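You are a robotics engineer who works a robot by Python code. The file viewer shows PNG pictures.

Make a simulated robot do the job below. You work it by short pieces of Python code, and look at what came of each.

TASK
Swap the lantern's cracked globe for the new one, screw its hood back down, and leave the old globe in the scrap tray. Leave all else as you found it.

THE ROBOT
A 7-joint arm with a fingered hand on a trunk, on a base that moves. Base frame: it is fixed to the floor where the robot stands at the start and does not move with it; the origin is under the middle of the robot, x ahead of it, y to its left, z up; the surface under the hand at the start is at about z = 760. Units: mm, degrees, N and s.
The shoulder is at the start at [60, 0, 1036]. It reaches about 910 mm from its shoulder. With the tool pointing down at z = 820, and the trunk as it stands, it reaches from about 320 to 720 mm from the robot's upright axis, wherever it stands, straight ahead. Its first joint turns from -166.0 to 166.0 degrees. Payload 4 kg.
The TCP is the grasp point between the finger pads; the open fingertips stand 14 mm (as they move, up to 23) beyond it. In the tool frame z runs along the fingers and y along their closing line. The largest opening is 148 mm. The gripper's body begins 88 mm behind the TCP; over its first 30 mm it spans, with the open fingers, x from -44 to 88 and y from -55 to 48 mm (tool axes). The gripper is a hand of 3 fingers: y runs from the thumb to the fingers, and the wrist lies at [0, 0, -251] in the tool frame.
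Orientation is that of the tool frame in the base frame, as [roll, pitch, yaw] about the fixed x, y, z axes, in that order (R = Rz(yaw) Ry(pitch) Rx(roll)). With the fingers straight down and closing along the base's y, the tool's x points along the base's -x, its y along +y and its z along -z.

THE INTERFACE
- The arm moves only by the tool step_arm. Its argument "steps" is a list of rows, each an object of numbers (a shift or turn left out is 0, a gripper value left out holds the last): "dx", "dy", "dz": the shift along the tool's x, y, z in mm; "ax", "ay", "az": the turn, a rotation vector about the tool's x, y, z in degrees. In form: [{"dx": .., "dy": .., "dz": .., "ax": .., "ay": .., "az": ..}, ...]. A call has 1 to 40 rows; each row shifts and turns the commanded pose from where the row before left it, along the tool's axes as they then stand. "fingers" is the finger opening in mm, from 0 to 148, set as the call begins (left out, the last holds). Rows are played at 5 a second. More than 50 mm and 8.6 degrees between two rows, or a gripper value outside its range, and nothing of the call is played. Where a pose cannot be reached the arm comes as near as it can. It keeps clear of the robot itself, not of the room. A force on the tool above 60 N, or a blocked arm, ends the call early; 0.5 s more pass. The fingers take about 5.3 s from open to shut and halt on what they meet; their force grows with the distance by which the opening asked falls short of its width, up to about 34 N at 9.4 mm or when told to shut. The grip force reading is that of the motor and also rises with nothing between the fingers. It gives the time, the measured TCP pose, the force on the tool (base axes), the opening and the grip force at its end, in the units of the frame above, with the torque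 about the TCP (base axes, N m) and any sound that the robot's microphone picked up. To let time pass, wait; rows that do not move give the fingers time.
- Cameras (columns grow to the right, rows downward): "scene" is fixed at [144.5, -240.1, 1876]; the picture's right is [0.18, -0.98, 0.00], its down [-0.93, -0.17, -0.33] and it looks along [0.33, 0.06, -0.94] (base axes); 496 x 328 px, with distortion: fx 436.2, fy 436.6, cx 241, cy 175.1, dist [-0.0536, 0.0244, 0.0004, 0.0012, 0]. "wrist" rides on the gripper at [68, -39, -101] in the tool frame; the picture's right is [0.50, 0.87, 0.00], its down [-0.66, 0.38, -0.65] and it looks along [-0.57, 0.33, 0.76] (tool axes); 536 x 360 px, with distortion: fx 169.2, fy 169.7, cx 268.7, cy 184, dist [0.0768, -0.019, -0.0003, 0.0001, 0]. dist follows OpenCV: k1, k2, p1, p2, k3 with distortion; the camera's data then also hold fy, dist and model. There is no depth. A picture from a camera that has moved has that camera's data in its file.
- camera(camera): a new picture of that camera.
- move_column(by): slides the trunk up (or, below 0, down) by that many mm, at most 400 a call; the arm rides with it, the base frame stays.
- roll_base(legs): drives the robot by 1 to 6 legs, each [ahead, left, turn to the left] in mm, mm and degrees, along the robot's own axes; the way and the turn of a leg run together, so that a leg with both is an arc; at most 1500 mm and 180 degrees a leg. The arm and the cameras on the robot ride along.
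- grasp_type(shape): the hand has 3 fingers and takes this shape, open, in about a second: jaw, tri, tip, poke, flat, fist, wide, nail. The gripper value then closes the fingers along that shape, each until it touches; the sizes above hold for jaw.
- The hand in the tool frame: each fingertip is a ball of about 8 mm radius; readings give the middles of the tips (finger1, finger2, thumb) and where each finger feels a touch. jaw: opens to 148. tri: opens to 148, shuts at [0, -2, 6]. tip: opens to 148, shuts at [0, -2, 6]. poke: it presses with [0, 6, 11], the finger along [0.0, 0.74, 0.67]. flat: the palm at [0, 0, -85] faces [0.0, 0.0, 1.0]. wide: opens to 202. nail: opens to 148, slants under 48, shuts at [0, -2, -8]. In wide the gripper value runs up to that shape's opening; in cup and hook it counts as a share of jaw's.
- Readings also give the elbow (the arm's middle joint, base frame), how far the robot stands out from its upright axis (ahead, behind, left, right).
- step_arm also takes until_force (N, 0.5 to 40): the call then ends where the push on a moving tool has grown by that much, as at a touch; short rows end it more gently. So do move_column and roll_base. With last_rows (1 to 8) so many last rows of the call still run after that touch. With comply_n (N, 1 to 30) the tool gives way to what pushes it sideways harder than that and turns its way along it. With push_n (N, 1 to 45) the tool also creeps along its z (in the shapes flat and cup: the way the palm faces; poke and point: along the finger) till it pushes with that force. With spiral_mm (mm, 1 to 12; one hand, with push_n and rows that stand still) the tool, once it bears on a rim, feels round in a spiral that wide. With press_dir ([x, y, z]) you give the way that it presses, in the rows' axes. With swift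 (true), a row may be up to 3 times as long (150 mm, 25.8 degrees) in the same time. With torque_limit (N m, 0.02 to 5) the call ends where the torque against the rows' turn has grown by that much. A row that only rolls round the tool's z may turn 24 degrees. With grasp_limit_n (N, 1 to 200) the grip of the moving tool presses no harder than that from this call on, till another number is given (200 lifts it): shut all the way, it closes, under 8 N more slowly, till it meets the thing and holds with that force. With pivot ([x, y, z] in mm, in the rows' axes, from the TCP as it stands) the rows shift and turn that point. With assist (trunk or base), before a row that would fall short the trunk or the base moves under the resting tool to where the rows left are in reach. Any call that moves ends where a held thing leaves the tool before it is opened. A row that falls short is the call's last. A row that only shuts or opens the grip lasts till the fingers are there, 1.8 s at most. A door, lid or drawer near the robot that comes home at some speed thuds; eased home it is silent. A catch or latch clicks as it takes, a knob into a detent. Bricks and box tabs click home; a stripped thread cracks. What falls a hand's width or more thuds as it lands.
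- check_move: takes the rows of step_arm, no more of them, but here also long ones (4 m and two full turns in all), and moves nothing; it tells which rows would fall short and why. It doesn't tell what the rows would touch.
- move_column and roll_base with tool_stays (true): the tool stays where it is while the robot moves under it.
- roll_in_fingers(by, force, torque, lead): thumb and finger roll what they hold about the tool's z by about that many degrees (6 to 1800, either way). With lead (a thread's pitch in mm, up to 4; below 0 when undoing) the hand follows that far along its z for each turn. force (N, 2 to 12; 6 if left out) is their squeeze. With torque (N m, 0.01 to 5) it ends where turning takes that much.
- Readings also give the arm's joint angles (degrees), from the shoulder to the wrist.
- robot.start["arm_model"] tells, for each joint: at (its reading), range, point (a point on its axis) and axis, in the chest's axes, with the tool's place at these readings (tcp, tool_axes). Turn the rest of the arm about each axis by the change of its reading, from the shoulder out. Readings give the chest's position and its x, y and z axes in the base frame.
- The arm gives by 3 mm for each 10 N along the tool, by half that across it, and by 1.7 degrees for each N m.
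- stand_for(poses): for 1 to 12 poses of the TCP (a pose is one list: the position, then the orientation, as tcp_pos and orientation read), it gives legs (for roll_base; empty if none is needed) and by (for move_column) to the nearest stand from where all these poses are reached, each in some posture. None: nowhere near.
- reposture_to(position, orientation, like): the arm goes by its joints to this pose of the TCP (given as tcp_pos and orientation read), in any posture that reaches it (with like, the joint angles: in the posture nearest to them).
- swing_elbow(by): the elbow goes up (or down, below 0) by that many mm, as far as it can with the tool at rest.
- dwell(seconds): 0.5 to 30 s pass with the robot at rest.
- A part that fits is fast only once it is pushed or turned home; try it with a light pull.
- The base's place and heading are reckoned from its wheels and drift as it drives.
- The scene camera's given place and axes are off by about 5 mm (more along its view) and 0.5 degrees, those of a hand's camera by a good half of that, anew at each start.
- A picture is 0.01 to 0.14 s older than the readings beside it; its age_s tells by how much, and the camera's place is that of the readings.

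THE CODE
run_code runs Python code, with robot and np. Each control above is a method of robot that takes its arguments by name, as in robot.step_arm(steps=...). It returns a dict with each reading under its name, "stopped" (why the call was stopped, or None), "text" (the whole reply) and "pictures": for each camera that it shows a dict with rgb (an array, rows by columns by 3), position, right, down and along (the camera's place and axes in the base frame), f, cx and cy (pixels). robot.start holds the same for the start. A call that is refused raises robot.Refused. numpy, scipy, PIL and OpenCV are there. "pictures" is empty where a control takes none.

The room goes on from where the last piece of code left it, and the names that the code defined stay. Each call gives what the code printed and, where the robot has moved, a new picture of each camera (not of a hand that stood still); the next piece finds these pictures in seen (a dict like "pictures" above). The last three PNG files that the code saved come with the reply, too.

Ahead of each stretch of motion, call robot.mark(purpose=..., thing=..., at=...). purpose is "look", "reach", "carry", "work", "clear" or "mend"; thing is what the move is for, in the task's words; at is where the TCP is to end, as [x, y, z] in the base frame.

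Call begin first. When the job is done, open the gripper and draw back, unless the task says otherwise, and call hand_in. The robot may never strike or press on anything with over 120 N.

Request:
begin()

```text
The code runs in /workdir/runs/start0.
time: 0.0
tcp_pos: [396.9, 53.7, 1221.4]
orientation: [180.0, 0.1, -180.0]
wrist_force: [-0.2, -0.1, -0.2]
torque: [0.0, 0.0, 0.03]
width: 147.9
gripper_force: 0.1
shape: jaw
fingertips: [[70.6, 40.8, 6.4], [-71.0, 40.6, 6.2], [-0.4, -82.3, 5.7]]
joint angles: [-15.0, -0.9, -5.8, 79.5, -0.1, 101.3, -81.0]
elbow: [87.3, 4.6, 1372.7]
trunk travel left (down, up): [-471.0, 119.0]
robot x, y, heading: [-0.1, 1.5, -0.2]
stands out: [480.0, 285.0, 313.0, 261.0]
chest position: [-0.1, 0.3, 1035.6]
chest axes: [[1.0, 0.0, 0.0], [0.0, 1.0, -0.0001], [0.0, 0.0001, 1.0]]
at 0 s; pictures: scene, wrist
```

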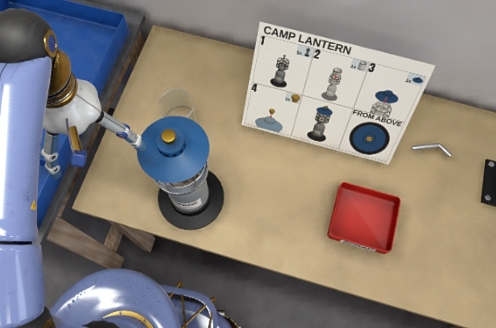

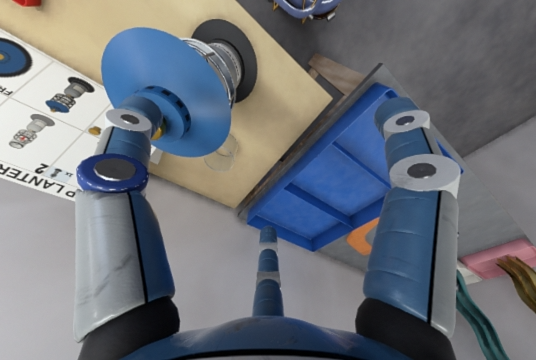

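```python
import cv2, json
from PIL import Image
print({k:v for k,v in robot.start.items() if k not in('pictures','text')})
for n,p in robot.start['pictures'].items():
    print(n,{k:v for k,v in p.items() if k!='rgb'})
def crop(p,box,s,name):
    im=Image.fromarray(p['rgb'] if isinstance(p,dict) else p).crop(box)
    im=im.resize((int(im.width*s),int(im.height*s)),Image.BICUBIC); im.save(name)
S=robot.start['pictures']['scene'];W=robot.start['pictures']['wrist']
crop(S,(230,10,450,175),6,'a.png')
crop(S,(110,75,250,240),7,'b.png')
crop(W,(0,0,300,220),4.5,'c.png')
```

```text
{'stopped': None, 'time': 0.0, 'tcp_pos': [396.9, 53.7, 1221.4], 'orientation': [180.0, 0.1, -180.0], 'wrist_force': [-0.2, -0.1, -0.2], 'torque': [0.0, 0.0, 0.03], 'width': 147.9, 'gripper_force': 0.1, 'shape': 'jaw', 'fingertips': [[70.6, 40.8, 6.4], [-71.0, 40.6, 6.2], [-0.4, -82.3, 5.7]], 'joint angles': [-15.0, -0.9, -5.8, 79.5, -0.1, 101.3, -81.0], 'elbow': [87.3, 4.6, 1372.7], 'trunk travel left (down, up)': [-471.0, 119.0], 'robot x, y, heading': [-0.1, 1.5, -0.2], 'stands out': [480.0, 285.0, 313.0, 261.0], 'chest position': [-0.1, 0.3, 1035.6], 'chest axes': [[1.0, 0.0, 0.0], [0.0, 1.0, -0.0001], [0.0, 0.0001, 1.0]], 'arm_model': {'at': [-14.96, -0.89, -5.81, 79.46, -0.1, 101.34, -80.97], 'range': [[-164.0, 164.0], [-84.0, 118.0], [-147.0, 147.0], [2.0, 147.0], [-164.0, 164.0], [-115.0, 115.0], [-172.0, 172.0]], 'point': [[60.0, -0.1, -161.7], [60.0, -0.1, 0.2], [58.5, -0.5, 101.2], [91.0, 4.4, 337.3], [184.0, 19.2, 393.6], [396.8, 53.4, 437.2], [396.9, 53.4, 367.2]], 'axis': [[0.0, 0.0001, -1.0], [-0.2581, 0.9661, 0.0001], [-0.015, -0.0041, 0.9999], [-0.1589, 0.9873, 0.0016], [0.9678, 0.1555, 0.1981], [-0.1586, 0.9873, -0.0001], [0.0015, 0.0001, -1.0]], 'slides': [False, False, False, False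, False, False, False], 'tcp': [397.2, 53.5, 186.5], 'tool_axes': [[-1.0, -0.0016, -0.0015], [-0.0016, 1.0, 0.0001], [0.0015, 0.0001, -1.0]]}}
scene {'position': array([ 144.5, -240.1, 1876. ]), 'right': array([ 0.1823, -0.9832,  0.    ]), 'down': array([-0.9273, -0.1719, -0.3326]), 'along': array([ 0.327 ,  0.0606, -0.9431]), 'f': 436.2, 'cx': 241.0, 'cy': 175.1, 'fy': 436.6, 'dist': array([-0.0536,  0.0244,  0.0004,  0.0012,  0.    ]), 'model': 'radial', 'age_s': 0.094}
wrist {'position': array([ 327.7,   14.8, 1322.4]), 'right': array([-4.994e-01,  8.663e-01, -8.000e-04]), 'down': array([0.6545, 0.3779, 0.6549]), 'along': array([ 0.5676,  0.3265, -0.7557]), 'f': 169.2, 'cx': 268.7, 'cy': 184.0, 'fy': 169.7, 'dist': array([ 0.0768, -0.019 , -0.0003,  0.0001,  0.    ]), 'model': 'radial', 'age_s': 0.1}
at 0 s; pictures: a.png, b.png, c.png
```

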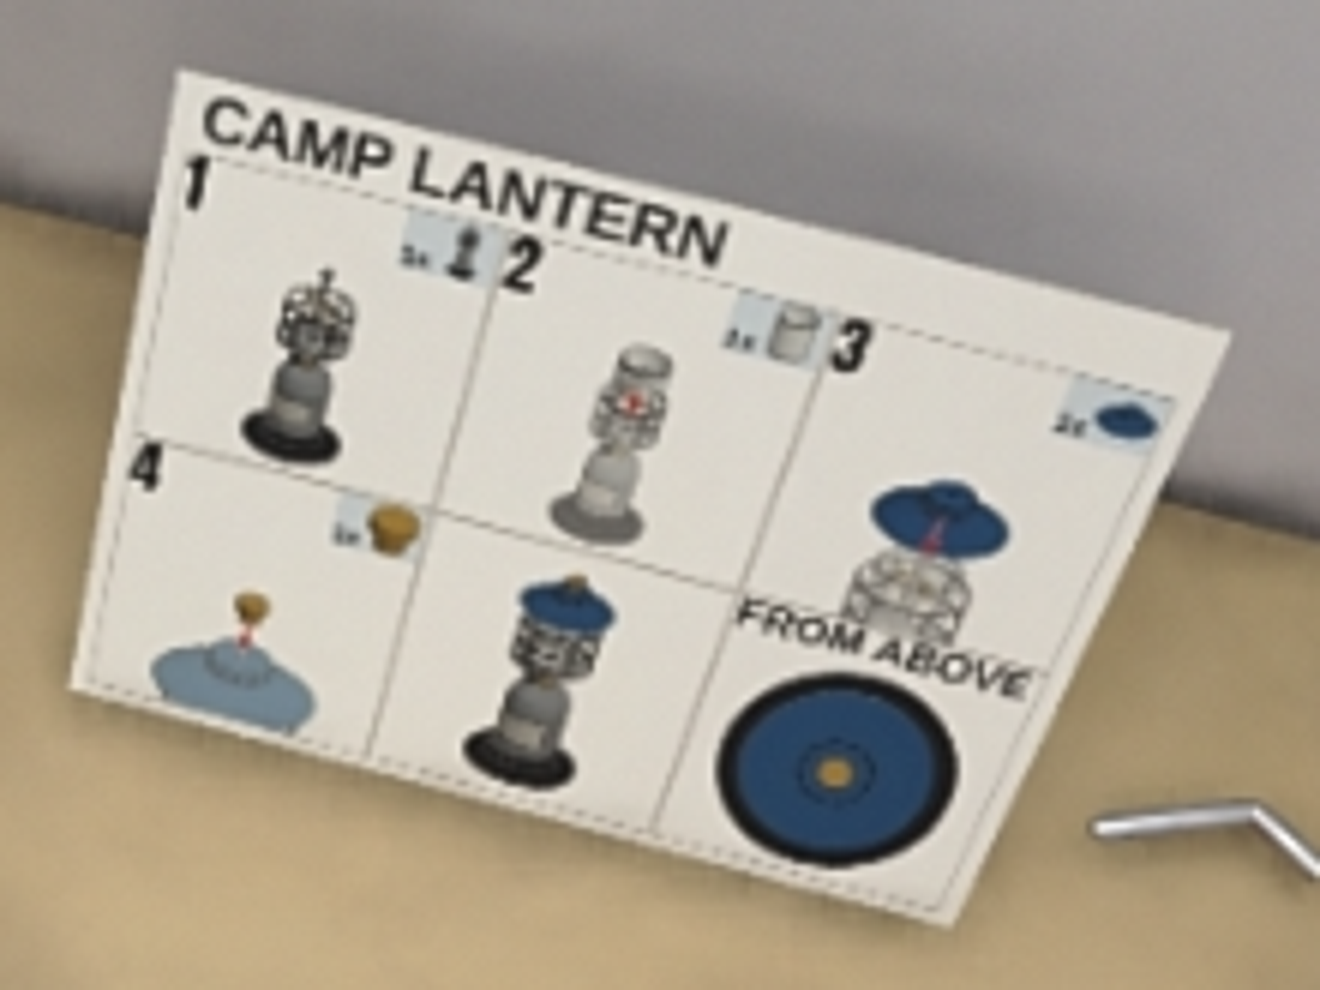

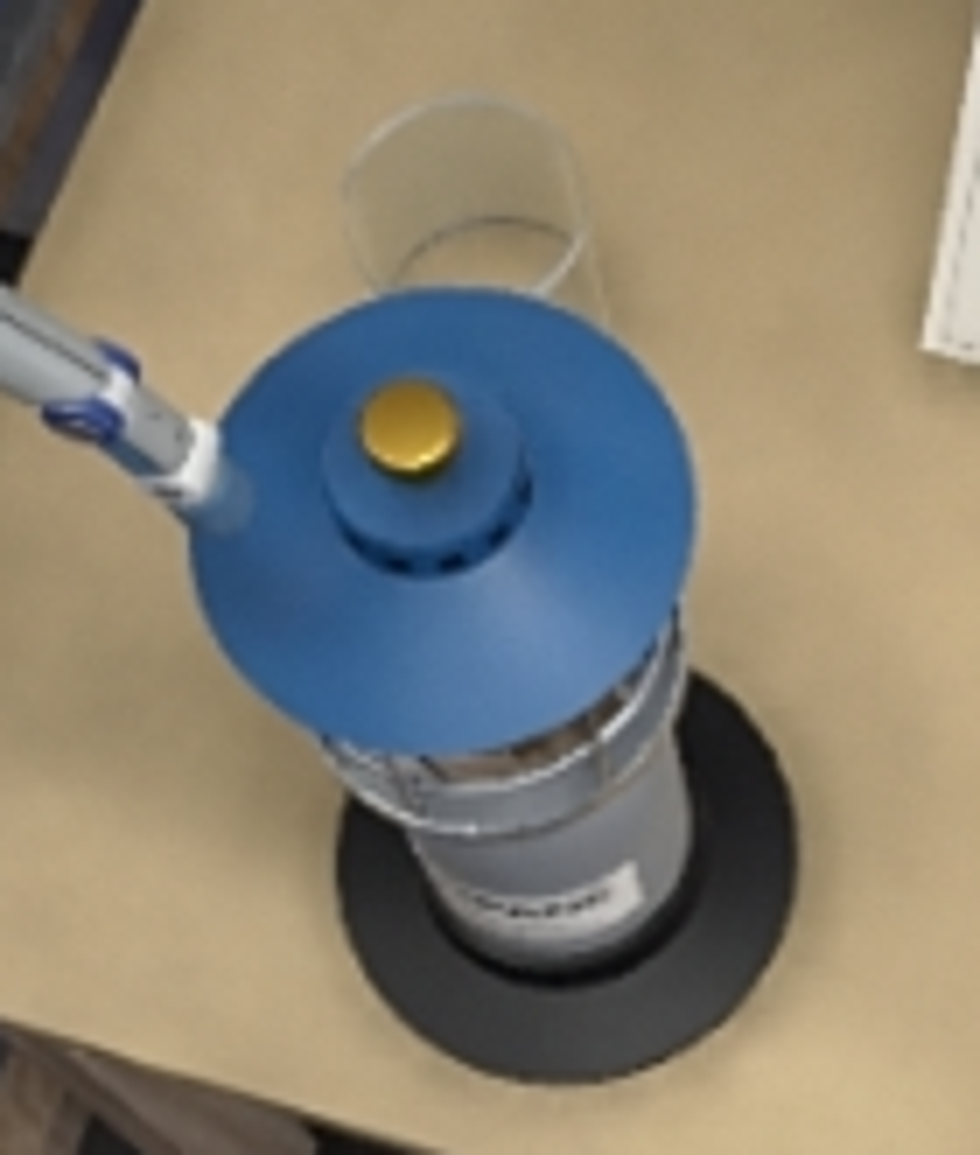

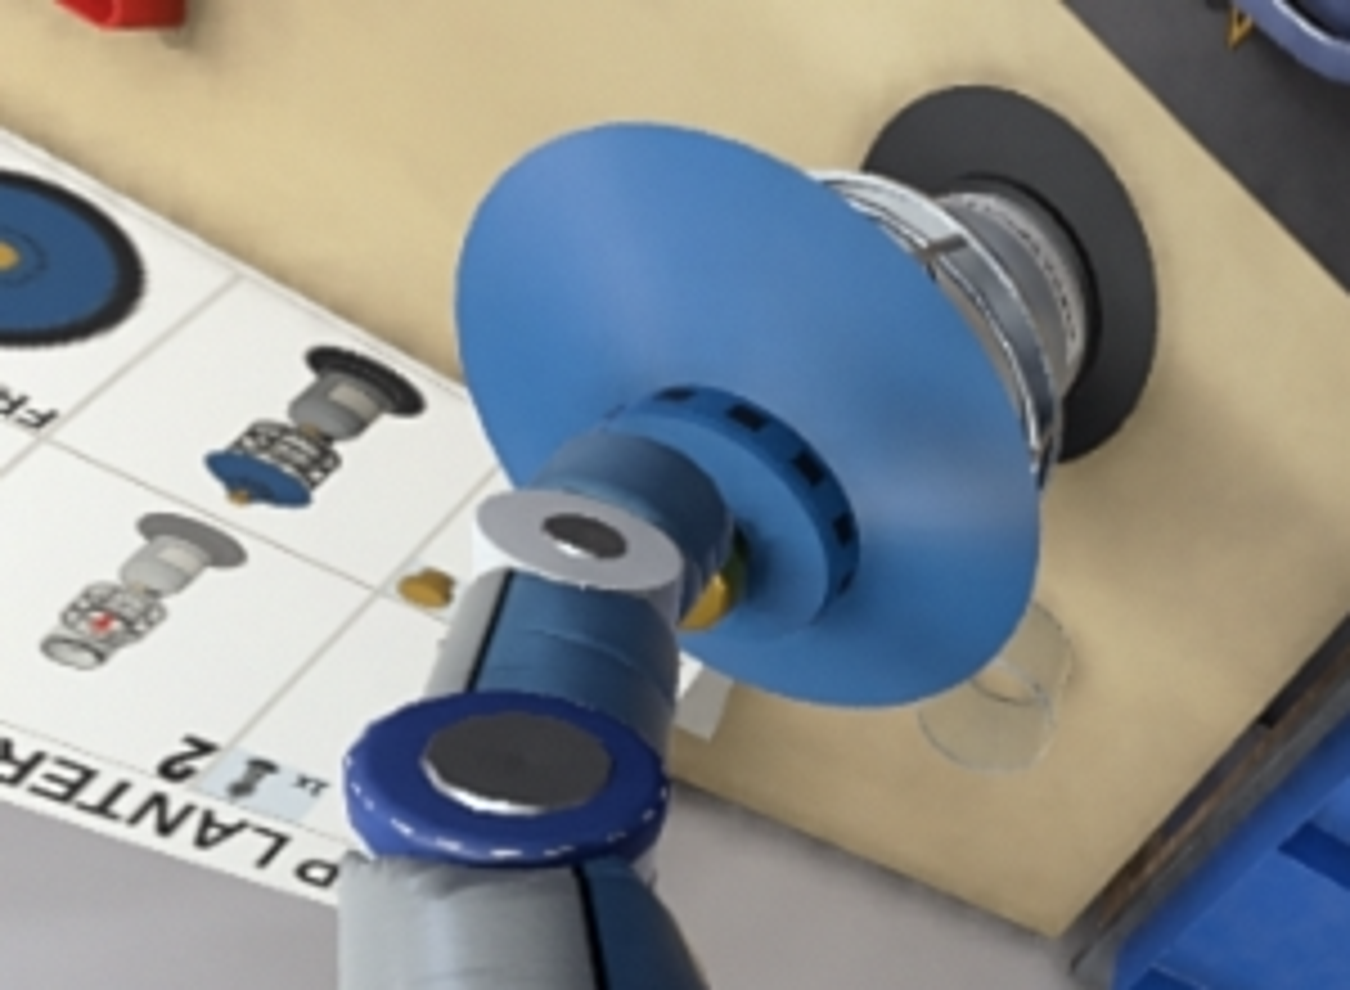

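```python
from scipy.spatial.transform import Rotation as Rot
from scipy.optimize import least_squares
def Kd(p): return np.array([[p['f'],0,p['cx']],[0,p['fy'],p['cy']],[0,0,1.]]),np.array(p['dist'],float)
def Rc(p):
    M=np.array([p['right'],p['down'],p['along']],float); u,s,v=np.linalg.svd(M); return u@v
def proj(p,X):
    X=np.atleast_2d(np.array(X,float)); K,d=Kd(p)
    c=(X-p['position'])@Rc(p).T
    return cv2.projectPoints(c.reshape(-1,1,3),np.zeros(3),np.zeros(3),K,d)[0].reshape(-1,2)
def ray(p,uv):
    K,d=Kd(p); uv=np.atleast_2d(np.array(uv,float))
    n=cv2.undistortPointsIter(uv.reshape(-1,1,2),K,d,None,None,(3,100,1e-9)).reshape(-1,2)
    r=np.c_[n,np.ones(len(n))]@Rc(p); return r/np.linalg.norm(r,axis=1)[:,None]
def atz(p,uv,z):
    r=ray(p,uv); t=(z-p['position'][2])/r[:,2]; return p['position']+r*t[:,None]
def tri(obs):
    A=np.zeros((3,3));b=np.zeros(3)
    for p,uv in obs:
        r=ray(p,uv)[0];M=np.eye(3)-np.outer(r,r);A+=M;b+=M@p['position']
    X=np.linalg.solve(A,b); return X,[proj(p,X)[0]-uv for p,uv in obs]
def avg(cam,n=8):
    ps=[robot.camera(camera=cam)['pictures'][cam] for i in range(n)]
    p=dict(ps[-1]); p['rgb']=np.mean([q['rgb'].astype(float) for q in ps],0).round().astype(np.uint8); return p
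def circ(c,r,n=120):
    t=np.linspace(0,2*np.pi,n); return np.c_[c[0]+r*np.cos(t),c[1]+r*np.sin(t),np.full(n,c[2])]
def view(p,box,s,name,curves=(),pts=(),grid=10,gain=None):
    a=p['rgb'][box[1]:box[3],box[0]:box[2]]
    if gain:
        a=np.clip((a.astype(float)-a.mean((0,1)))*gain+128,0,255).astype(np.uint8)
    im=cv2.resize(a,None,fx=s,fy=s,interpolation=cv2.INTER_CUBIC).copy()
    T=lambda uv:((np.array(uv)-[box[0],box[1]]+.5)*s-.5)
    if grid:
        for u in range(-(-box[0]//grid)*grid,box[2],grid):
            x=int(T([u,0])[0]); cv2.line(im,(x,0),(x,8),(255,255,0),1); cv2.putText(im,str(u),(x-12,20),0,.4,(255,255,0),1)
        for v in range(-(-box[1]//grid)*grid,box[3],grid):
            y=int(T([0,v])[1]); cv2.line(im,(0,y),(8,y),(255,255,0),1); cv2.putText(im,str(v),(10,y+4),0,.4,(255,255,0),1)
    cols=[(255,0,0),(0,255,0),(255,0,255),(0,255,255),(255,128,0),(255,255,255)]
    for i,c in enumerate(curves):
        for q in T(proj(p,c)):
            if np.all(np.abs(q)<1e4): cv2.circle(im,tuple(int(round(x)) for x in q),1,cols[i%6],-1)
    for q in pts:
        cv2.drawMarker(im,tuple(int(round(x)) for x in T(q)),(255,0,0),cv2.MARKER_CROSS,8,1)
    Image.fromarray(im).save(name)
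def un(pts,box,s): return (np.array(pts,float)+.5)/s-.5+[box[0],box[1]]
def fitcirc(obs,x0,fix={}):
    free=[i for i in range(4) if i not in fix]
    def full(x):
        y=np.array(x0,float); y[free]=x
        for k,v in fix.items(): y[k]=v
        return y
    def res(x):
        y=full(x);o=[]
        for p,uv in obs:
            P=atz(p,uv,y[2]); d=P[:,:2]-y[:2]; n=np.linalg.norm(d,axis=1)
            Q=P.copy();Q[:,:2]=y[:2]+d/n[:,None]*y[3]
            o+=list(np.linalg.norm(proj(p,Q)-uv,axis=1)*np.sign(n-y[3]))
        return np.array(o)
    r=least_squares(res,np.array(x0,float)[free]); return full(r.x).round(1),np.sqrt(np.mean(r.fun**2)).round(2)
S0=avg('scene');W0=avg('wrist')
hs=un([(450,287),(560,305),(650,375),(695,500),(670,620),(580,712),(440,756),(320,735),(230,660),(190,560),(240,395),(330,318)],(110,75),7)
hw=un([(630,122),(520,165),(458,290),(480,430),(750,147),(870,215),(970,320),(1030,450),(1035,580),(970,675),(860,707),(750,685)],(0,0),4.5)
print('hood rim',fitcirc([(S0,hs),(W0,hw)],[400,-50,1130,70]))
bs=un([(337,870),(370,985),(460,1062),(560,1084),(680,1050),(770,955),(798,850),(770,745),(710,680),(345,810)],(110,75),7)
bw=un([(865,160),(910,108),(980,85),(1060,115),(1130,205),(1158,310),(1135,410),(1075,460)],(0,0),4.5)
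print('base',fitcirc([(S0,bs),(W0,bw)],[400,-50,770,80]))
gs=un([(343,190),(380,122),(465,93),(545,125),(585,210),(560,272),(365,268)],(110,75),7)
gw=un([(918,715),(945,755),(1000,772),(1045,750),(1055,715),(1030,675)],(0,0),4.5)
print('globe top',fitcirc([(S0,gs),(W0,gw)],[700,0,850,40]))
view(S0,(140,75,220,135),14,'a.png',gain=2.5)
view(W0,(190,120,250,180),14,'b.png',gain=2.5)
view(S0,(0,0,496,328),3,'c.png',grid=20)
```

```text
hood rim (array([ 445.1,  -51.4, 1101.5,   69.1]), np.float64(0.8))
base (array([444.2, -50.8, 777.2,  86.1]), np.float64(0.8))
globe top (array([652.5,  25.5, 876.8,  45.6]), np.float64(0.52))
at 0 s; pictures: a.png, b.png, c.png
```

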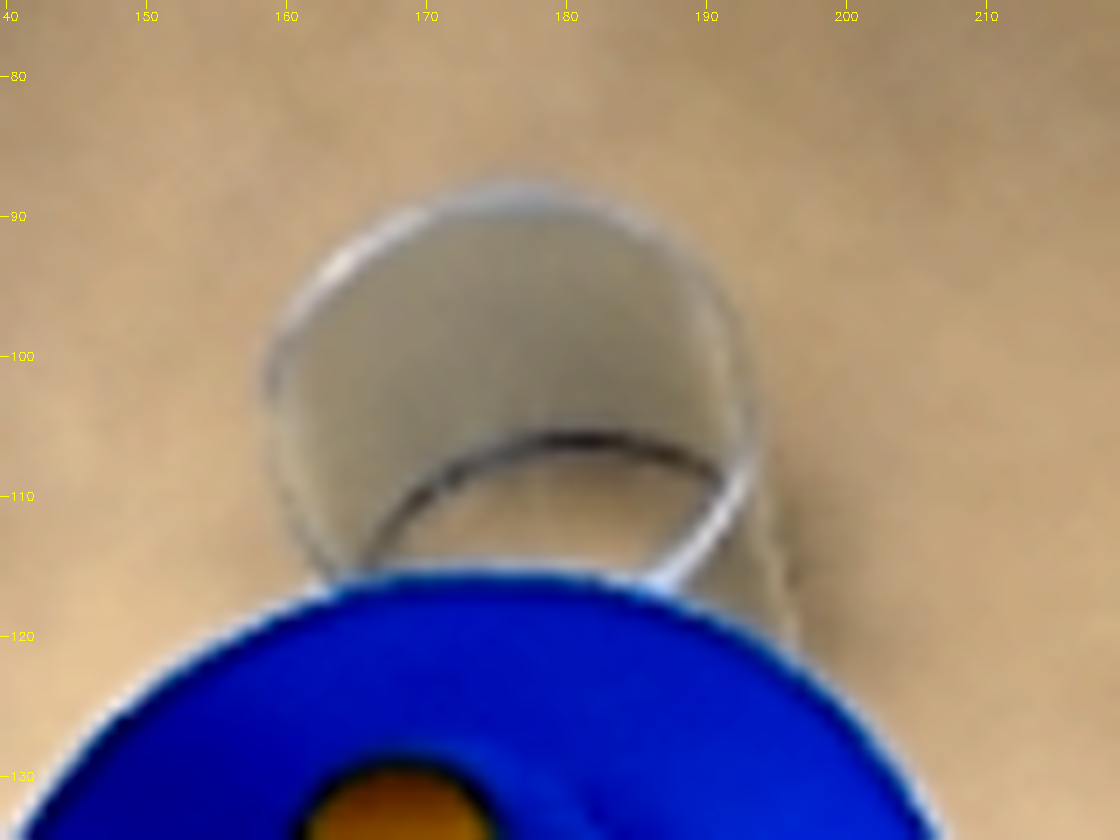

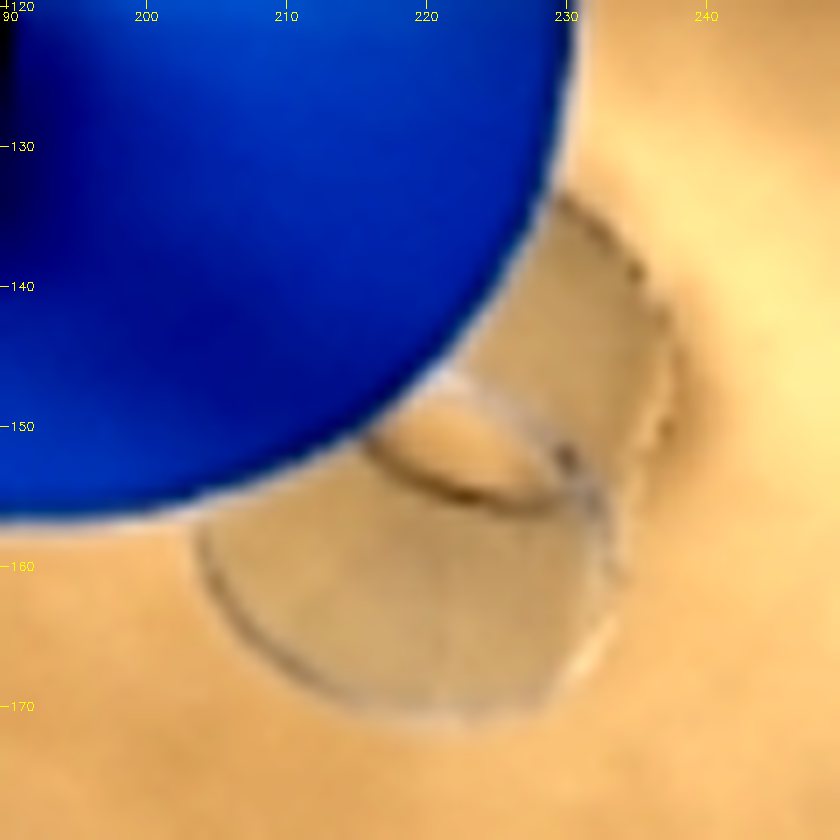

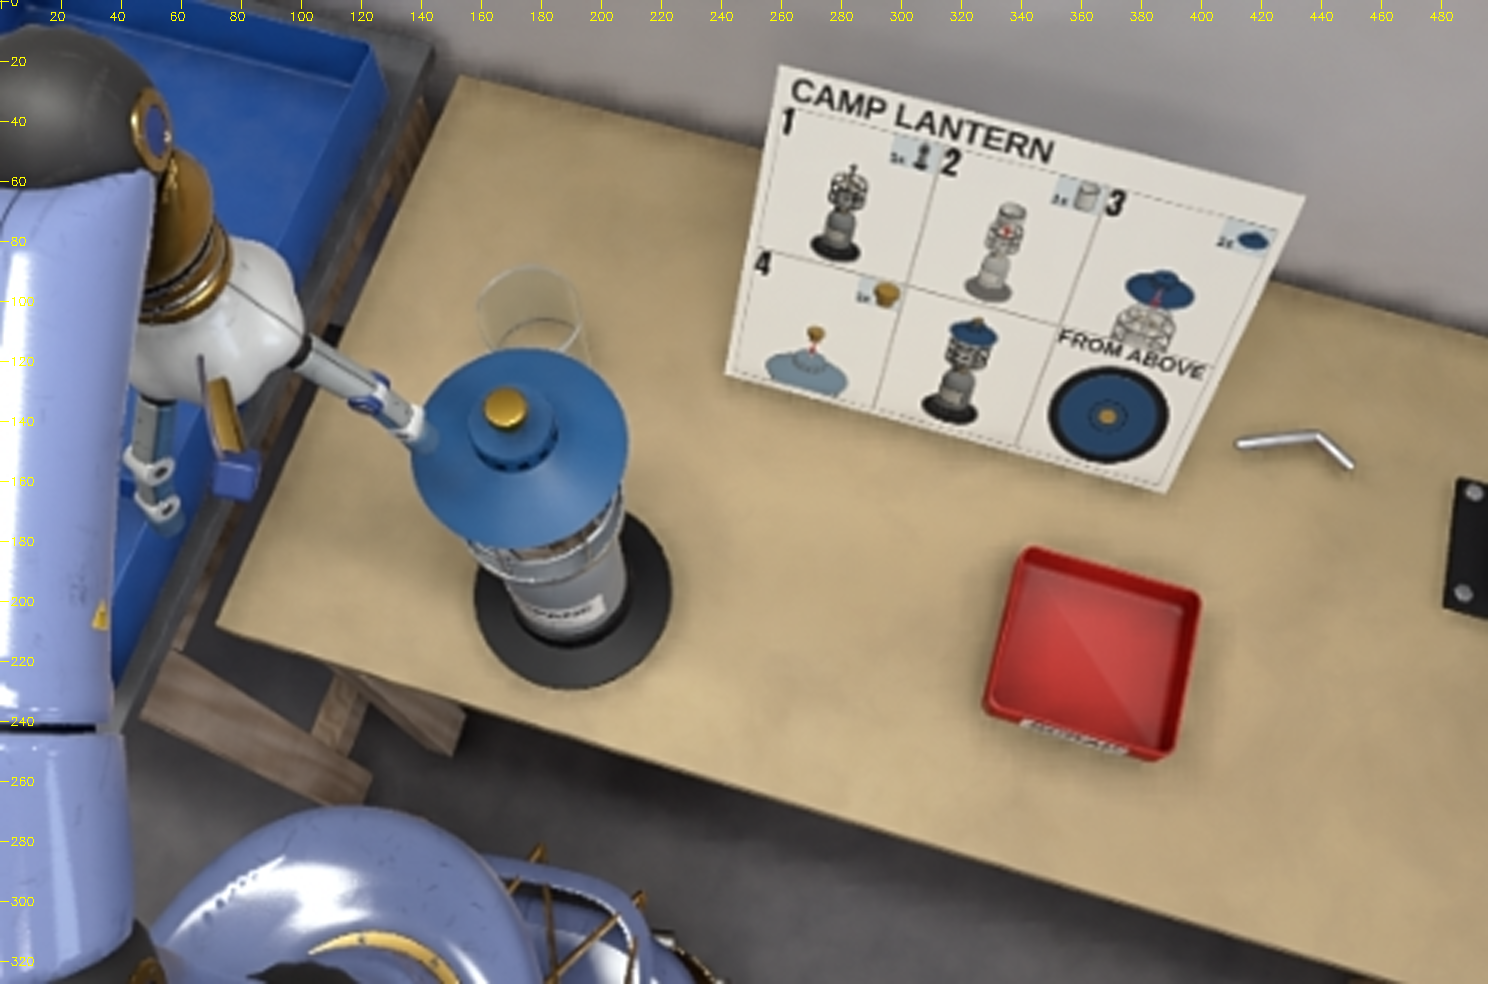

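```python
view(S0,(148,120,192,165),24,'a.png',grid=5)
view(W0,(120,75,200,155),13,'b.png',grid=5)
view(S0,(320,175,410,260),12,'c.png')
for n,uv,z in [('tray',[(342,181),(400,197),(389,254),(327,237)],795),('table',[(153,24),(72,208),(400,308),(480,107)],760),('card',[(241,124),(388,164)],760),('key',[(412,147),(450,155)],765)]:
    print(n,atz(S0,uv,z).round(0).tolist())
print(tri([(S0,(153,24.3)),(W0,(235,208))]))
print(tri([(S0,(72,208)),(W0,(333,98.5))]))
```

```text
tray [[551.0, -434.0, 795.0], [535.0, -587.0, 795.0], [382.0, -570.0, 795.0], [397.0, -413.0, 795.0]]
table [[973.0, 193.0, 760.0], [358.0, 258.0, 760.0], [261.0, -618.0, 760.0], [865.0, -814.0, 760.0]]
card [[682.0, -140.0, 760.0], [637.0, -560.0, 760.0]]
key [[698.0, -621.0, 765.0], [694.0, -728.0, 765.0]]
(array([970.56836211, 191.61676322, 760.91440514]), [array([0.22692174, 0.14148842]), array([0.10920911, 0.11727612])])
(array([360.53807463, 262.45091537, 747.19474882]), [array([0.39390483, 0.05707887]), array([0.29145972, 0.16139947])])
at 0 s; pictures: a.png, b.png, c.png
```

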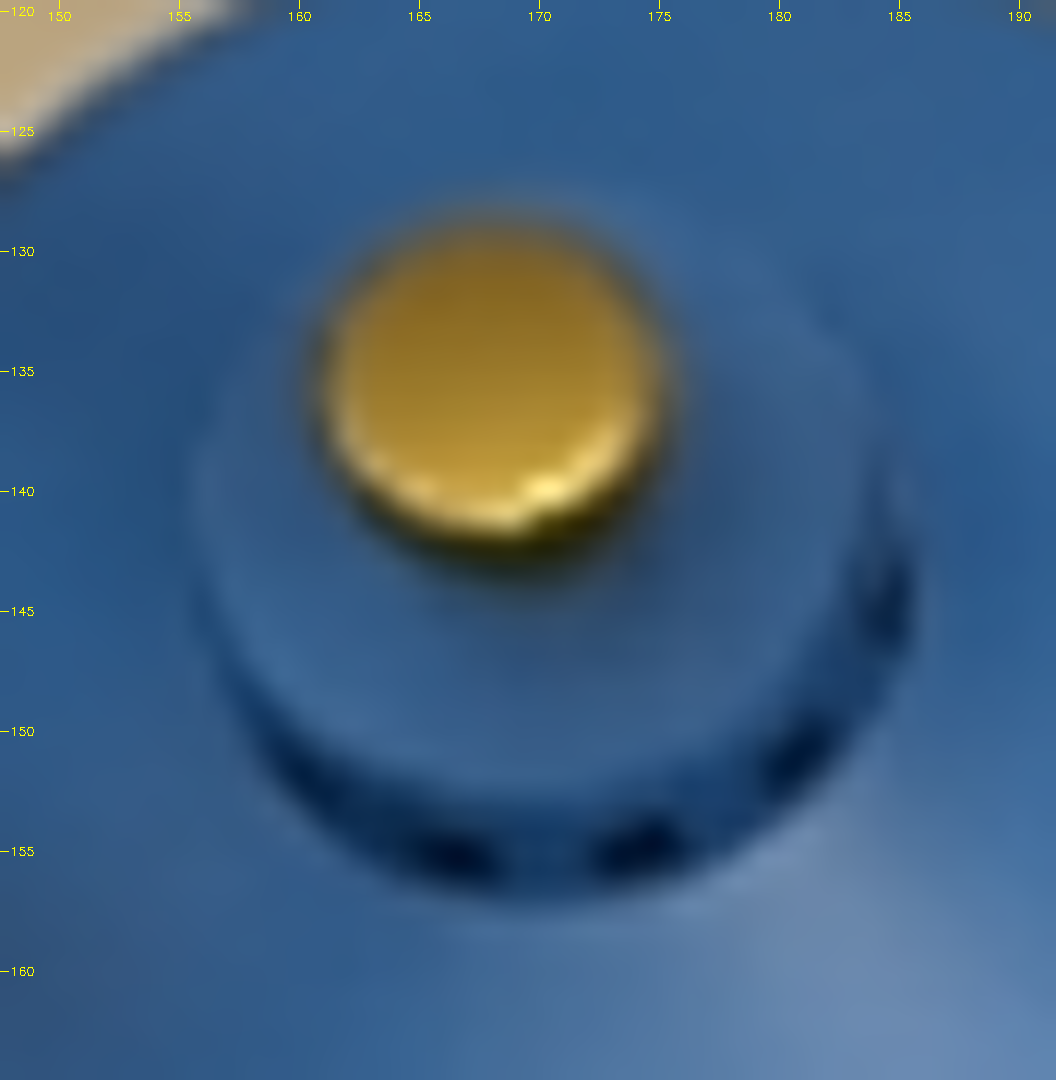

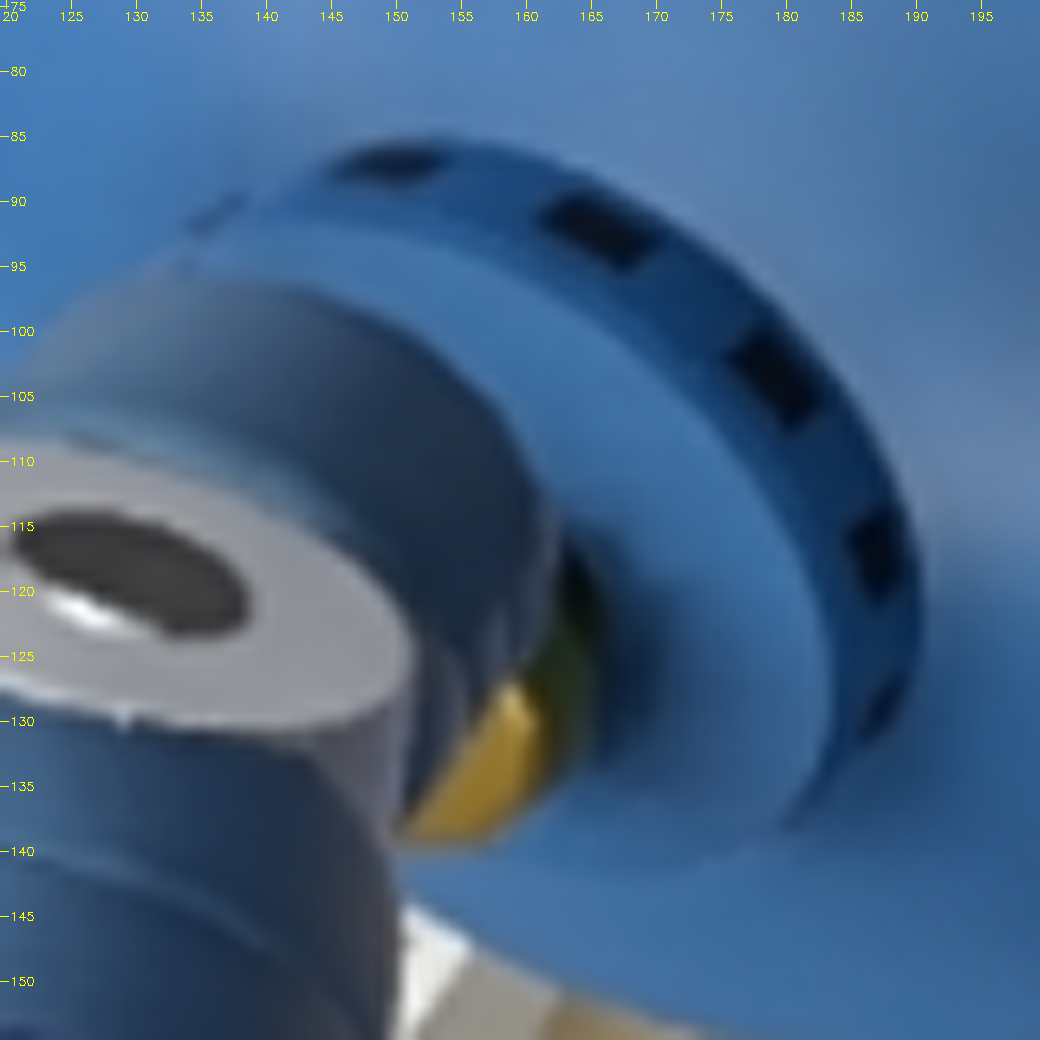

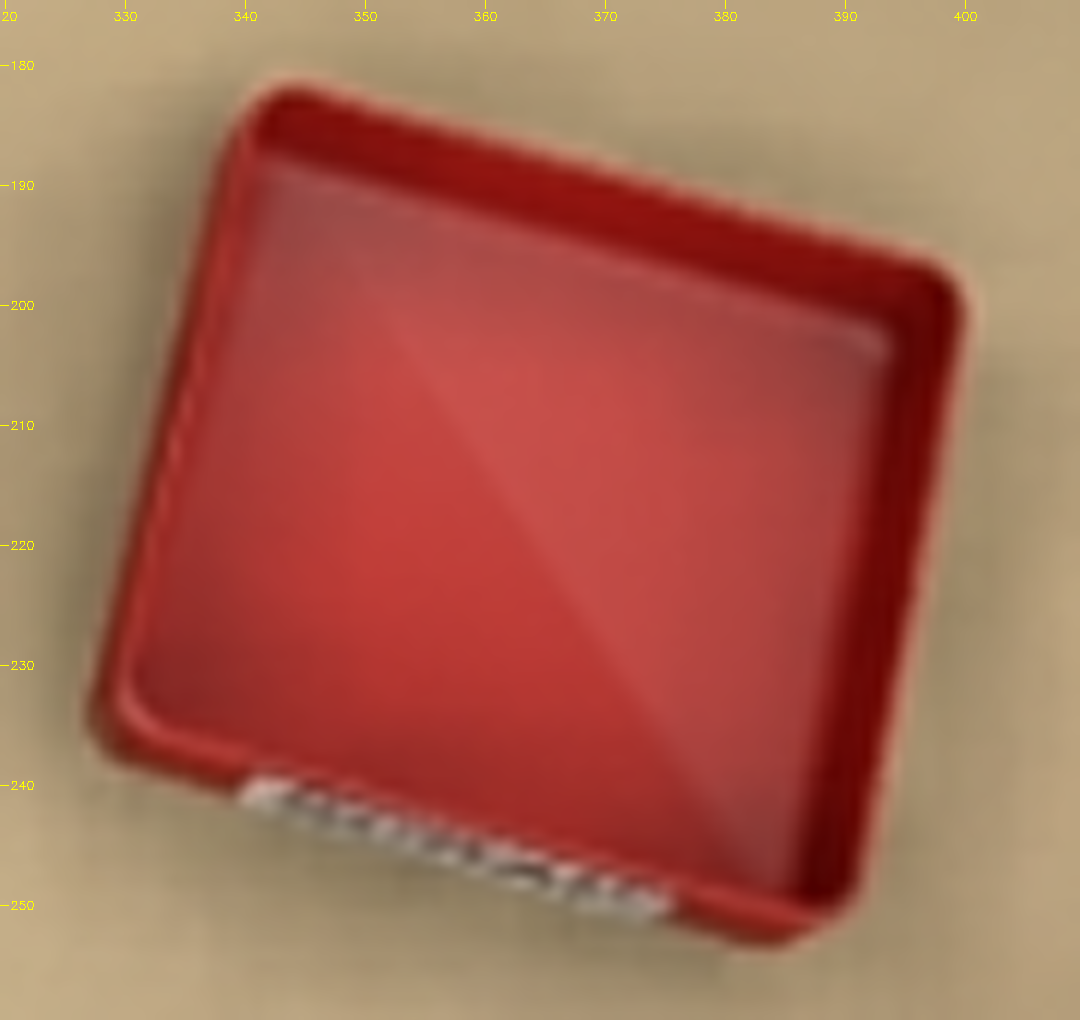

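```python
capb_s=np.array([(156.8,148),(160,153.2),(165,156.3),(170,157.2),(176,156),(181,152.8),(184.5,148),(185.7,143.5)])
capb_w=np.array([(145,87.3),(153,85.3),(163,87.8),(172,93),(180,99.7),(186,107.8),(189.7,116),(190.3,124)])
print('cap bottom',fitcirc([(S0,capb_s),(W0,capb_w)],[445,-50,1130,27]))
capt_s=np.array([(155.6,141),(157,146),(160,149.7),(165,152.2),(170,152.7),(176,151),(180.5,147.5),(183.5,141),(183,135)])
capt_w=np.array([(142,91.5),(151,92.8),(160,96.3),(169,102),(176,109),(181.5,118),(183.5,127),(182,135),(175,141)])
print('cap top',fitcirc([(S0,capt_s),(W0,capt_w)],[445,-50,1140,27]))
nut_s=np.array([(160.7,135.5),(162.7,131),(168,128.5),(173,130.3),(175.2,135.3),(173.4,139.8),(168,142),(163,140.2)])
nut_w=np.array([(152,139.5),(157,139.3),(160.5,136),(161.5,132),(160,127.5)])
print('nut top',fitcirc([(S0,nut_s),(W0,nut_w)],[445,-50,1160,13]))
gb_s=np.array([(166,114),(169,110.5),(173,107.8),(180,106),(186,106.5),(190,108),(196,117)])
gb_w=np.array([(216,151.5),(220,154),(224,155.5),(228,155.8),(237,150),(237.7,145),(235,139),(230,134.3)])
print('globe bottom',fitcirc([(S0,gb_s),(W0,gb_w)],[650,25,760,45]),fitcirc([(S0,gb_s),(W0,gb_w)],[650,25,760,45],{2:760}))
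gt_s=np.array([(159,101),(163.5,93.7),(169,90),(177,88.3),(185,90.2),(191,96),(193,104),(191.5,110),(187.5,115.5),(162,114)])
gt_w=np.array([(204,159),(207,164.5),(213,169),(222,171),(230,168),(233,162),(232,155.5),(227,150),(222,146.7)])
print('globe top',fitcirc([(S0,gt_s),(W0,gt_w)],[650,25,860,45]))
print(robot.start['text'])
```

```text
cap bottom (array([ 444.4,  -51.1, 1125.8,   27. ]), np.float64(0.79))
cap top (array([ 444. ,  -51.1, 1143.4,   25.6]), np.float64(0.58))
nut top (array([ 442.6,  -51.5, 1164. ,   13.3]), np.float64(0.35))
globe bottom (array([650.5,  25.1, 787.2,  44.4]), np.float64(0.15)) (array([666.4,  30.5, 760. ,  44.2]), np.float64(0.59))
globe top (array([650.8,  24.4, 879.3,  44.8]), np.float64(0.3))
time: 0.0
tcp_pos: [396.9, 53.7, 1221.4]
orientation: [180.0, 0.1, -180.0]
wrist_force: [-0.2, -0.1, -0.2]
torque: [0.0, 0.0, 0.03]
width: 147.9
gripper_force: 0.1
shape: jaw
fingertips: [[70.6, 40.8, 6.4], [-71.0, 40.6, 6.2], [-0.4, -82.3, 5.7]]
joint angles: [-15.0, -0.9, -5.8, 79.5, -0.1, 101.3, -81.0]
elbow: [87.3, 4.6, 1372.7]
trunk travel left (down, up): [-471.0, 119.0]
robot x, y, heading: [-0.1, 1.5, -0.2]
stands out: [480.0, 285.0, 313.0, 261.0]
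chest position: [-0.1, 0.3, 1035.6]
chest axes: [[1.0, 0.0, 0.0], [0.0, 1.0, -0.0001], [0.0, 0.0001, 1.0]]
at 0 s; pictures: none, as the robot has not moved
```

```python
from scipy.spatial.transform import Slerp
last=robot.start; log=[]
def RR(o): return Rot.from_euler('xyz',o,degrees=True)
def show(r):
    global last
    if 'tcp_pos' in r: last=r
    log.append(r)
    print(' | '.join(l for l in r['text'].split('\n') if not l.startswith(('chest','stands out','robot x','elbow','shape'))))
    return r
def mkrows(wps,ori=None,v=35,w=7.5,n=None,rnd=40,start=None,ease=True):
    p0=np.array(last['tcp_pos'] if start is None else start[0],float);R0=RR(last['orientation'] if start is None else start[1])
    R1=R0 if ori is None else RR(ori)
    P=[p0]+[np.array(q,float) for q in wps]
    D=[P[0]]
    for i in range(1,len(P)-1):
        a,b,c=P[i-1],P[i],P[i+1];la=np.linalg.norm(b-a);lc=np.linalg.norm(c-b)
        rr=rnd[i-1] if hasattr(rnd,'__len__') else rnd
        s=b+(a-b)/la*min(rr,la*(.999 if i==1 else .5));e=b+(c-b)/lc*min(rr,lc*(.999 if i==len(P)-2 else .5))
        for t in np.linspace(0,1,15): D.append((1-t)**2*s+2*t*(1-t)*b+t*t*e)
    D.append(P[-1]);D=np.array(D);s=np.r_[0,np.cumsum(np.linalg.norm(np.diff(D,axis=0),axis=1)+1e-9)]
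    ang=np.degrees((R0.inv()*R1).magnitude())
    def prof(n):
        k=np.arange(n)+.5; wt=np.minimum(1,np.minimum(k,n-k)/3.) if ease else np.ones(n); return wt/wt.sum()
    if n is None:
        n=1
        while prof(n).max()*s[-1]>v or prof(n).max()*ang>w: n+=1
    u=np.clip(np.cumsum(prof(n)),0,1); sl=Slerp([0,1],Rot.concatenate([R0,R1]))
    rows=[];pp=p0;Rp=R0
    for t in u:
        q=np.array([np.interp(t*s[-1],s,D[:,j]) for j in range(3)]);Rq=sl(t)
        d=Rp.inv().apply(q-pp);a=(Rp.inv()*Rq).as_rotvec(degrees=True)
        rows.append(dict(zip(['dx','dy','dz','ax','ay','az'],[round(float(x),3) for x in (*d,*a)])));pp=q;Rp=Rq
    return rows
def go(wps,ori=None,v=35,w=7.5,n=None,rnd=40,ease=True,hold=0,**kw):
    return show(robot.step_arm(steps=mkrows(wps,ori,v,w,n,rnd,ease=ease)+[{'dz':0}]*hold,**kw))
O=[180,0,60]
print(robot.check_move(steps=mkrows([[443,-51,1200]],O))['text'])
print(robot.stand_for(poses=[[443,-51,1290]+O,[443,-51,1090]+O,[466,-500,850]+O,[655,25,850]+O,[480,-280,790]+O,[380,-220,775]+O])['text'])
```

```text
every row is in reach
fingertips at the last pose, as now bent (base frame): [[514.0, -10.0, 1194.0], [444.0, -133.0, 1194.0], [372.0, -10.0, 1194.0]]
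legs: [[75.0, -75.0, 0.0]]
by: 100.0
at 0 s; pictures: scene, wrist
```

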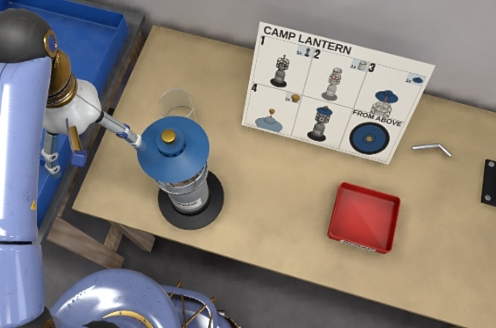

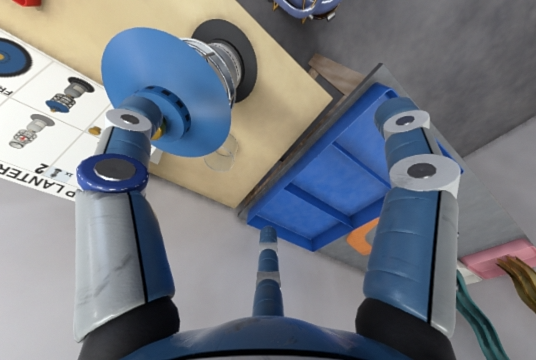

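```python
for P in [[443,-51,1290],[443,-51,1090],[466,-500,850],[450,-480,850],[655,25,850],[480,-280,790],[380,-220,775],[655,25,1290]]:
    print(P,robot.stand_for(poses=[P+O])['text'].replace('\n',' '))
    print('    ',robot.check_move(steps=mkrows([P],O,v=45))['text'].replace('\n',' ')[:400])
```

```text
[443, -51, 1290] legs: [[75.0, 0.0, 0.0]] by: 100.0
     would fall short: row 17, 19 (row 17: joint 6 at its end (1 is at the shoulder); short by 8.0 mm and 7.0 degrees; the last pose is in reach with the trunk moved by 50.0 mm; with assist the robot looks for a place from which the rows are in reach) fingertips at the last pose, as now bent (base frame): [[515.0, -10.0, 1284.0], [444.0, -133.0, 1284.0], [373.0, -10.0, 1284.0]]
[443, -51, 1090] legs: [] by: 0.0
     every row is in reach fingertips at the last pose, as now bent (base frame): [[514.0, -10.0, 1085.0], [444.0, -133.0, 1085.0], [372.0, -10.0, 1085.0]]
[466, -500, 850] legs: [[75.0, -150.0, 0.0]] by: 0.0
     every row is in reach fingertips at the last pose, as now bent (base frame): [[538.0, -459.0, 844.0], [467.0, -582.0, 844.0], [396.0, -459.0, 844.0]]
[450, -480, 850] legs: [[75.0, -75.0, 0.0]] by: 0.0
     every row is in reach fingertips at the last pose, as now bent (base frame): [[522.0, -439.0, 844.0], [451.0, -562.0, 844.0], [380.0, -439.0, 844.0]]
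[655, 25, 850] legs: [[75.0, 0.0, 0.0]] by: 0.0
     every row is in reach fingertips at the last pose, as now bent (base frame): [[726.0, 66.0, 844.0], [655.0, -57.0, 844.0], [584.0, 66.0, 844.0]]
[480, -280, 790] legs: [] by: 0.0
     every row is in reach fingertips at the last pose, as now bent (base frame): [[552.0, -239.0, 784.0], [481.0, -362.0, 785.0], [410.0, -240.0, 785.0]]
[380, -220, 775] legs: [] by: 0.0
     every row is in reach fingertips at the last pose, as now bent (base frame): [[451.0, -179.0, 769.0], [381.0, -302.0, 769.0], [309.0, -179.0, 769.0]]
[655, 25, 1290] legs: [[150.0, 0.0, 0.0]] by: 100.0
     would fall short: row 9, 10, 11, 12, 13, 14, 15, 16, 17, 18, 20 (row 9: joint 6 at its end (1 is at the shoulder); short by 6.0 mm and 2.0 degrees; no clear posture reaches the last pose from here; it does with the base 300.0 mm ahead and 0.0 to the left; with assist the robot looks for a place from which the rows are in reach) fingertips at the last pose, as now bent (base frame): [[726.0, 66.0,
at 0 s; pictures: scene, wrist
```

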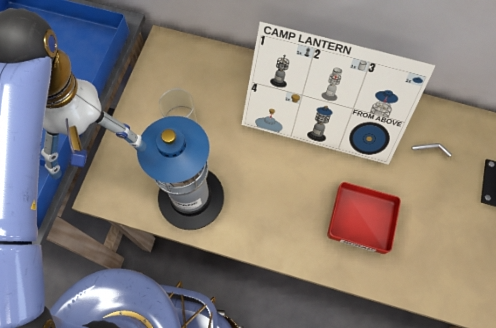

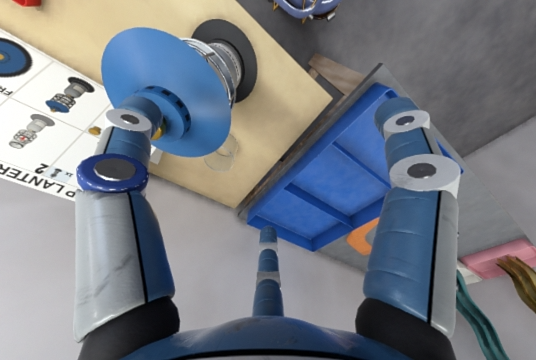

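```python
AM=robot.start['arm_model']
def fk(q,chest):
    Rm=np.eye(3);t=np.zeros(3)
    for i in range(7):
        a=np.array(AM['axis'][i]);a=a/np.linalg.norm(a);p=np.array(AM['point'][i])
        Ri=Rot.from_rotvec(a*np.radians(q[i]-AM['at'][i])).as_matrix()
        t=t+Rm@(p-Ri@p);Rm=Rm@Ri
    return Rm@np.array(AM['tcp'])+t+chest,Rm@np.array(AM['tool_axes']).T
def ik(P,O,chest,q0=AM['at']):
    def res(q):
        p,Rm=fk(q,chest);return np.r_[p-P,5*(RR(O).inv()*Rot.from_matrix(Rm)).as_rotvec(degrees=True),.05*(q[2]-q0[2])]
    r=least_squares(res,q0);return r.x.round(0),round(np.linalg.norm(r.fun),1)
for dz in (60,80,100):
    print(dz)
    for P in [[443,-51,1290],[520,-10,1280],[443,-51,1090],[466,-500,850],[655,25,850],[480,-280,790],[380,-220,775]]:
        print('  ',P,*ik(np.array(P),O,np.array([0,0,1035.6+dz])))
```

```text
60
   [443, -51, 1290] [  3.   8.  -6.  68.   1. 105.  22.] 0.0
   [520, -10, 1280] [ -2.  23.  -6.  48.   2. 109.  27.] 0.0
   [443, -51, 1090] [  2.   6.  -6. 106.   1.  68.  22.] 0.0
   [466, -500, 850] [ 49.  70.  -6.  41.   6.  70. -23.] 0.0
   [655, 25, 850] [-5. 58. -6. 65.  6. 57. 29.] 0.0
   [480, -280, 790] [30. 51. -6. 93.  8. 36. -9.] 0.0
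   [380, -220, 775] [ 29.  42.  -6. 120.  12.  19. -15.] 0.0
80
   [443, -51, 1290] [  3.   7.  -6.  73.   1. 100.  22.] 0.0
   [520, -10, 1280] [ -2.  21.  -6.  55.   2. 104.  27.] 0.0
   [443, -51, 1090] [  2.   7.  -6. 108.   1.  65.  22.] 0.0
   [466, -500, 850] [ 49.  71.  -6.  41.   6.  68. -23.] 0.0
   [655, 25, 850] [-5. 60. -6. 65.  6. 55. 29.] 0.0
   [480, -280, 790] [ 30.  54.  -6.  92.   8.  35. -10.] 0.0
   [380, -220, 775] [ 29.  45.  -6. 119.  15.  16. -18.] 0.0
100
   [443, -51, 1290] [ 2.  6. -6. 78.  1. 97. 22.] 0.0
   [520, -10, 1280] [ -3.  20.  -6.  61.   2. 100.  27.] 0.0
   [443, -51, 1090] [  2.   8.  -6. 110.   1.  61.  22.] 0.0
   [466, -500, 850] [ 49.  74.  -6.  40.   6.  66. -23.] 0.0
   [655, 25, 850] [-5. 62. -6. 65.  6. 54. 29.] 0.0
   [480, -280, 790] [ 30.  56.  -6.  91.   9.  33. -10.] 0.0
   [380, -220, 775] [ 29.  49.  -6. 118.  18.  14. -21.] 0.0
at 0 s; pictures: none, as the robot has not moved
```

```python
robot.mark(purpose='reach',thing="hood's nut",at=[443,-51,1200])
show(robot.move_column(by=60,tool_stays=True))
show(robot.grasp_type(shape='tip'))
go([[443,-51,1200]],O,w=8,fingers=52)
W1=avg('wrist');S1=avg('scene');L1=last
view(W1,(170,60,370,260),5,'a.png')
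view(S1,(110,75,250,240),6,'b.png')
```

```text
time: 1.5 | tcp_pos: [397.5, 53.9, 1221.1] | orientation: [180.0, 0.1, -180.0] | wrist_force: [0.2, -0.2, -0.1] | torque: [0.02, -0.01, -0.05] | width: 147.9 | gripper_force: 0.0 | fingertips: [[70.6, 40.8, 6.4], [-71.0, 40.6, 6.2], [-0.4, -82.3, 5.7]] | joint angles: [-14.5, -3.1, -5.1, 92.4, -0.3, 90.7, -80.7] | trunk travel left (down, up): [-531.0, 59.0]
time: 2.4 | tcp_pos: [397.5, 53.9, 1221.4] | orientation: [180.0, 0.1, -180.0] | wrist_force: [-0.8, -0.1, -0.6] | torque: [0.04, 0.01, 0.0] | width: 147.9 | gripper_force: 0.0 | fingertips: [[70.6, 40.8, 6.4], [-71.0, 40.6, 6.2], [-0.4, -82.3, 5.7]] | joint angles: [-14.5, -3.1, -5.1, 92.3, -0.3, 90.7, -80.7] | trunk travel left (down, up): [-531.0, 59.0]
time: 6.5 | tcp_pos: [444.5, -51.2, 1200.2] | orientation: [180.0, 0.2, 60.0] | wrist_force: [0.5, -0.6, 0.4] | torque: [-0.01, -0.02, 0.03] | width: 51.8 | gripper_force: 0.1 | fingertips: [[28.9, 17.3, 5.8], [-29.0, 16.5, 6.0], [0.0, -34.1, 5.7]] | joint angles: [-4.7, 4.8, -13.4, 87.2, 1.0, 88.2, 21.3] | joints allow a turn about the tool's z of: [150.0, -190.0] | trunk travel left (down, up): [-531.0, 59.0]
at 7 s; pictures: scene, wrist, a.png, b.png
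```

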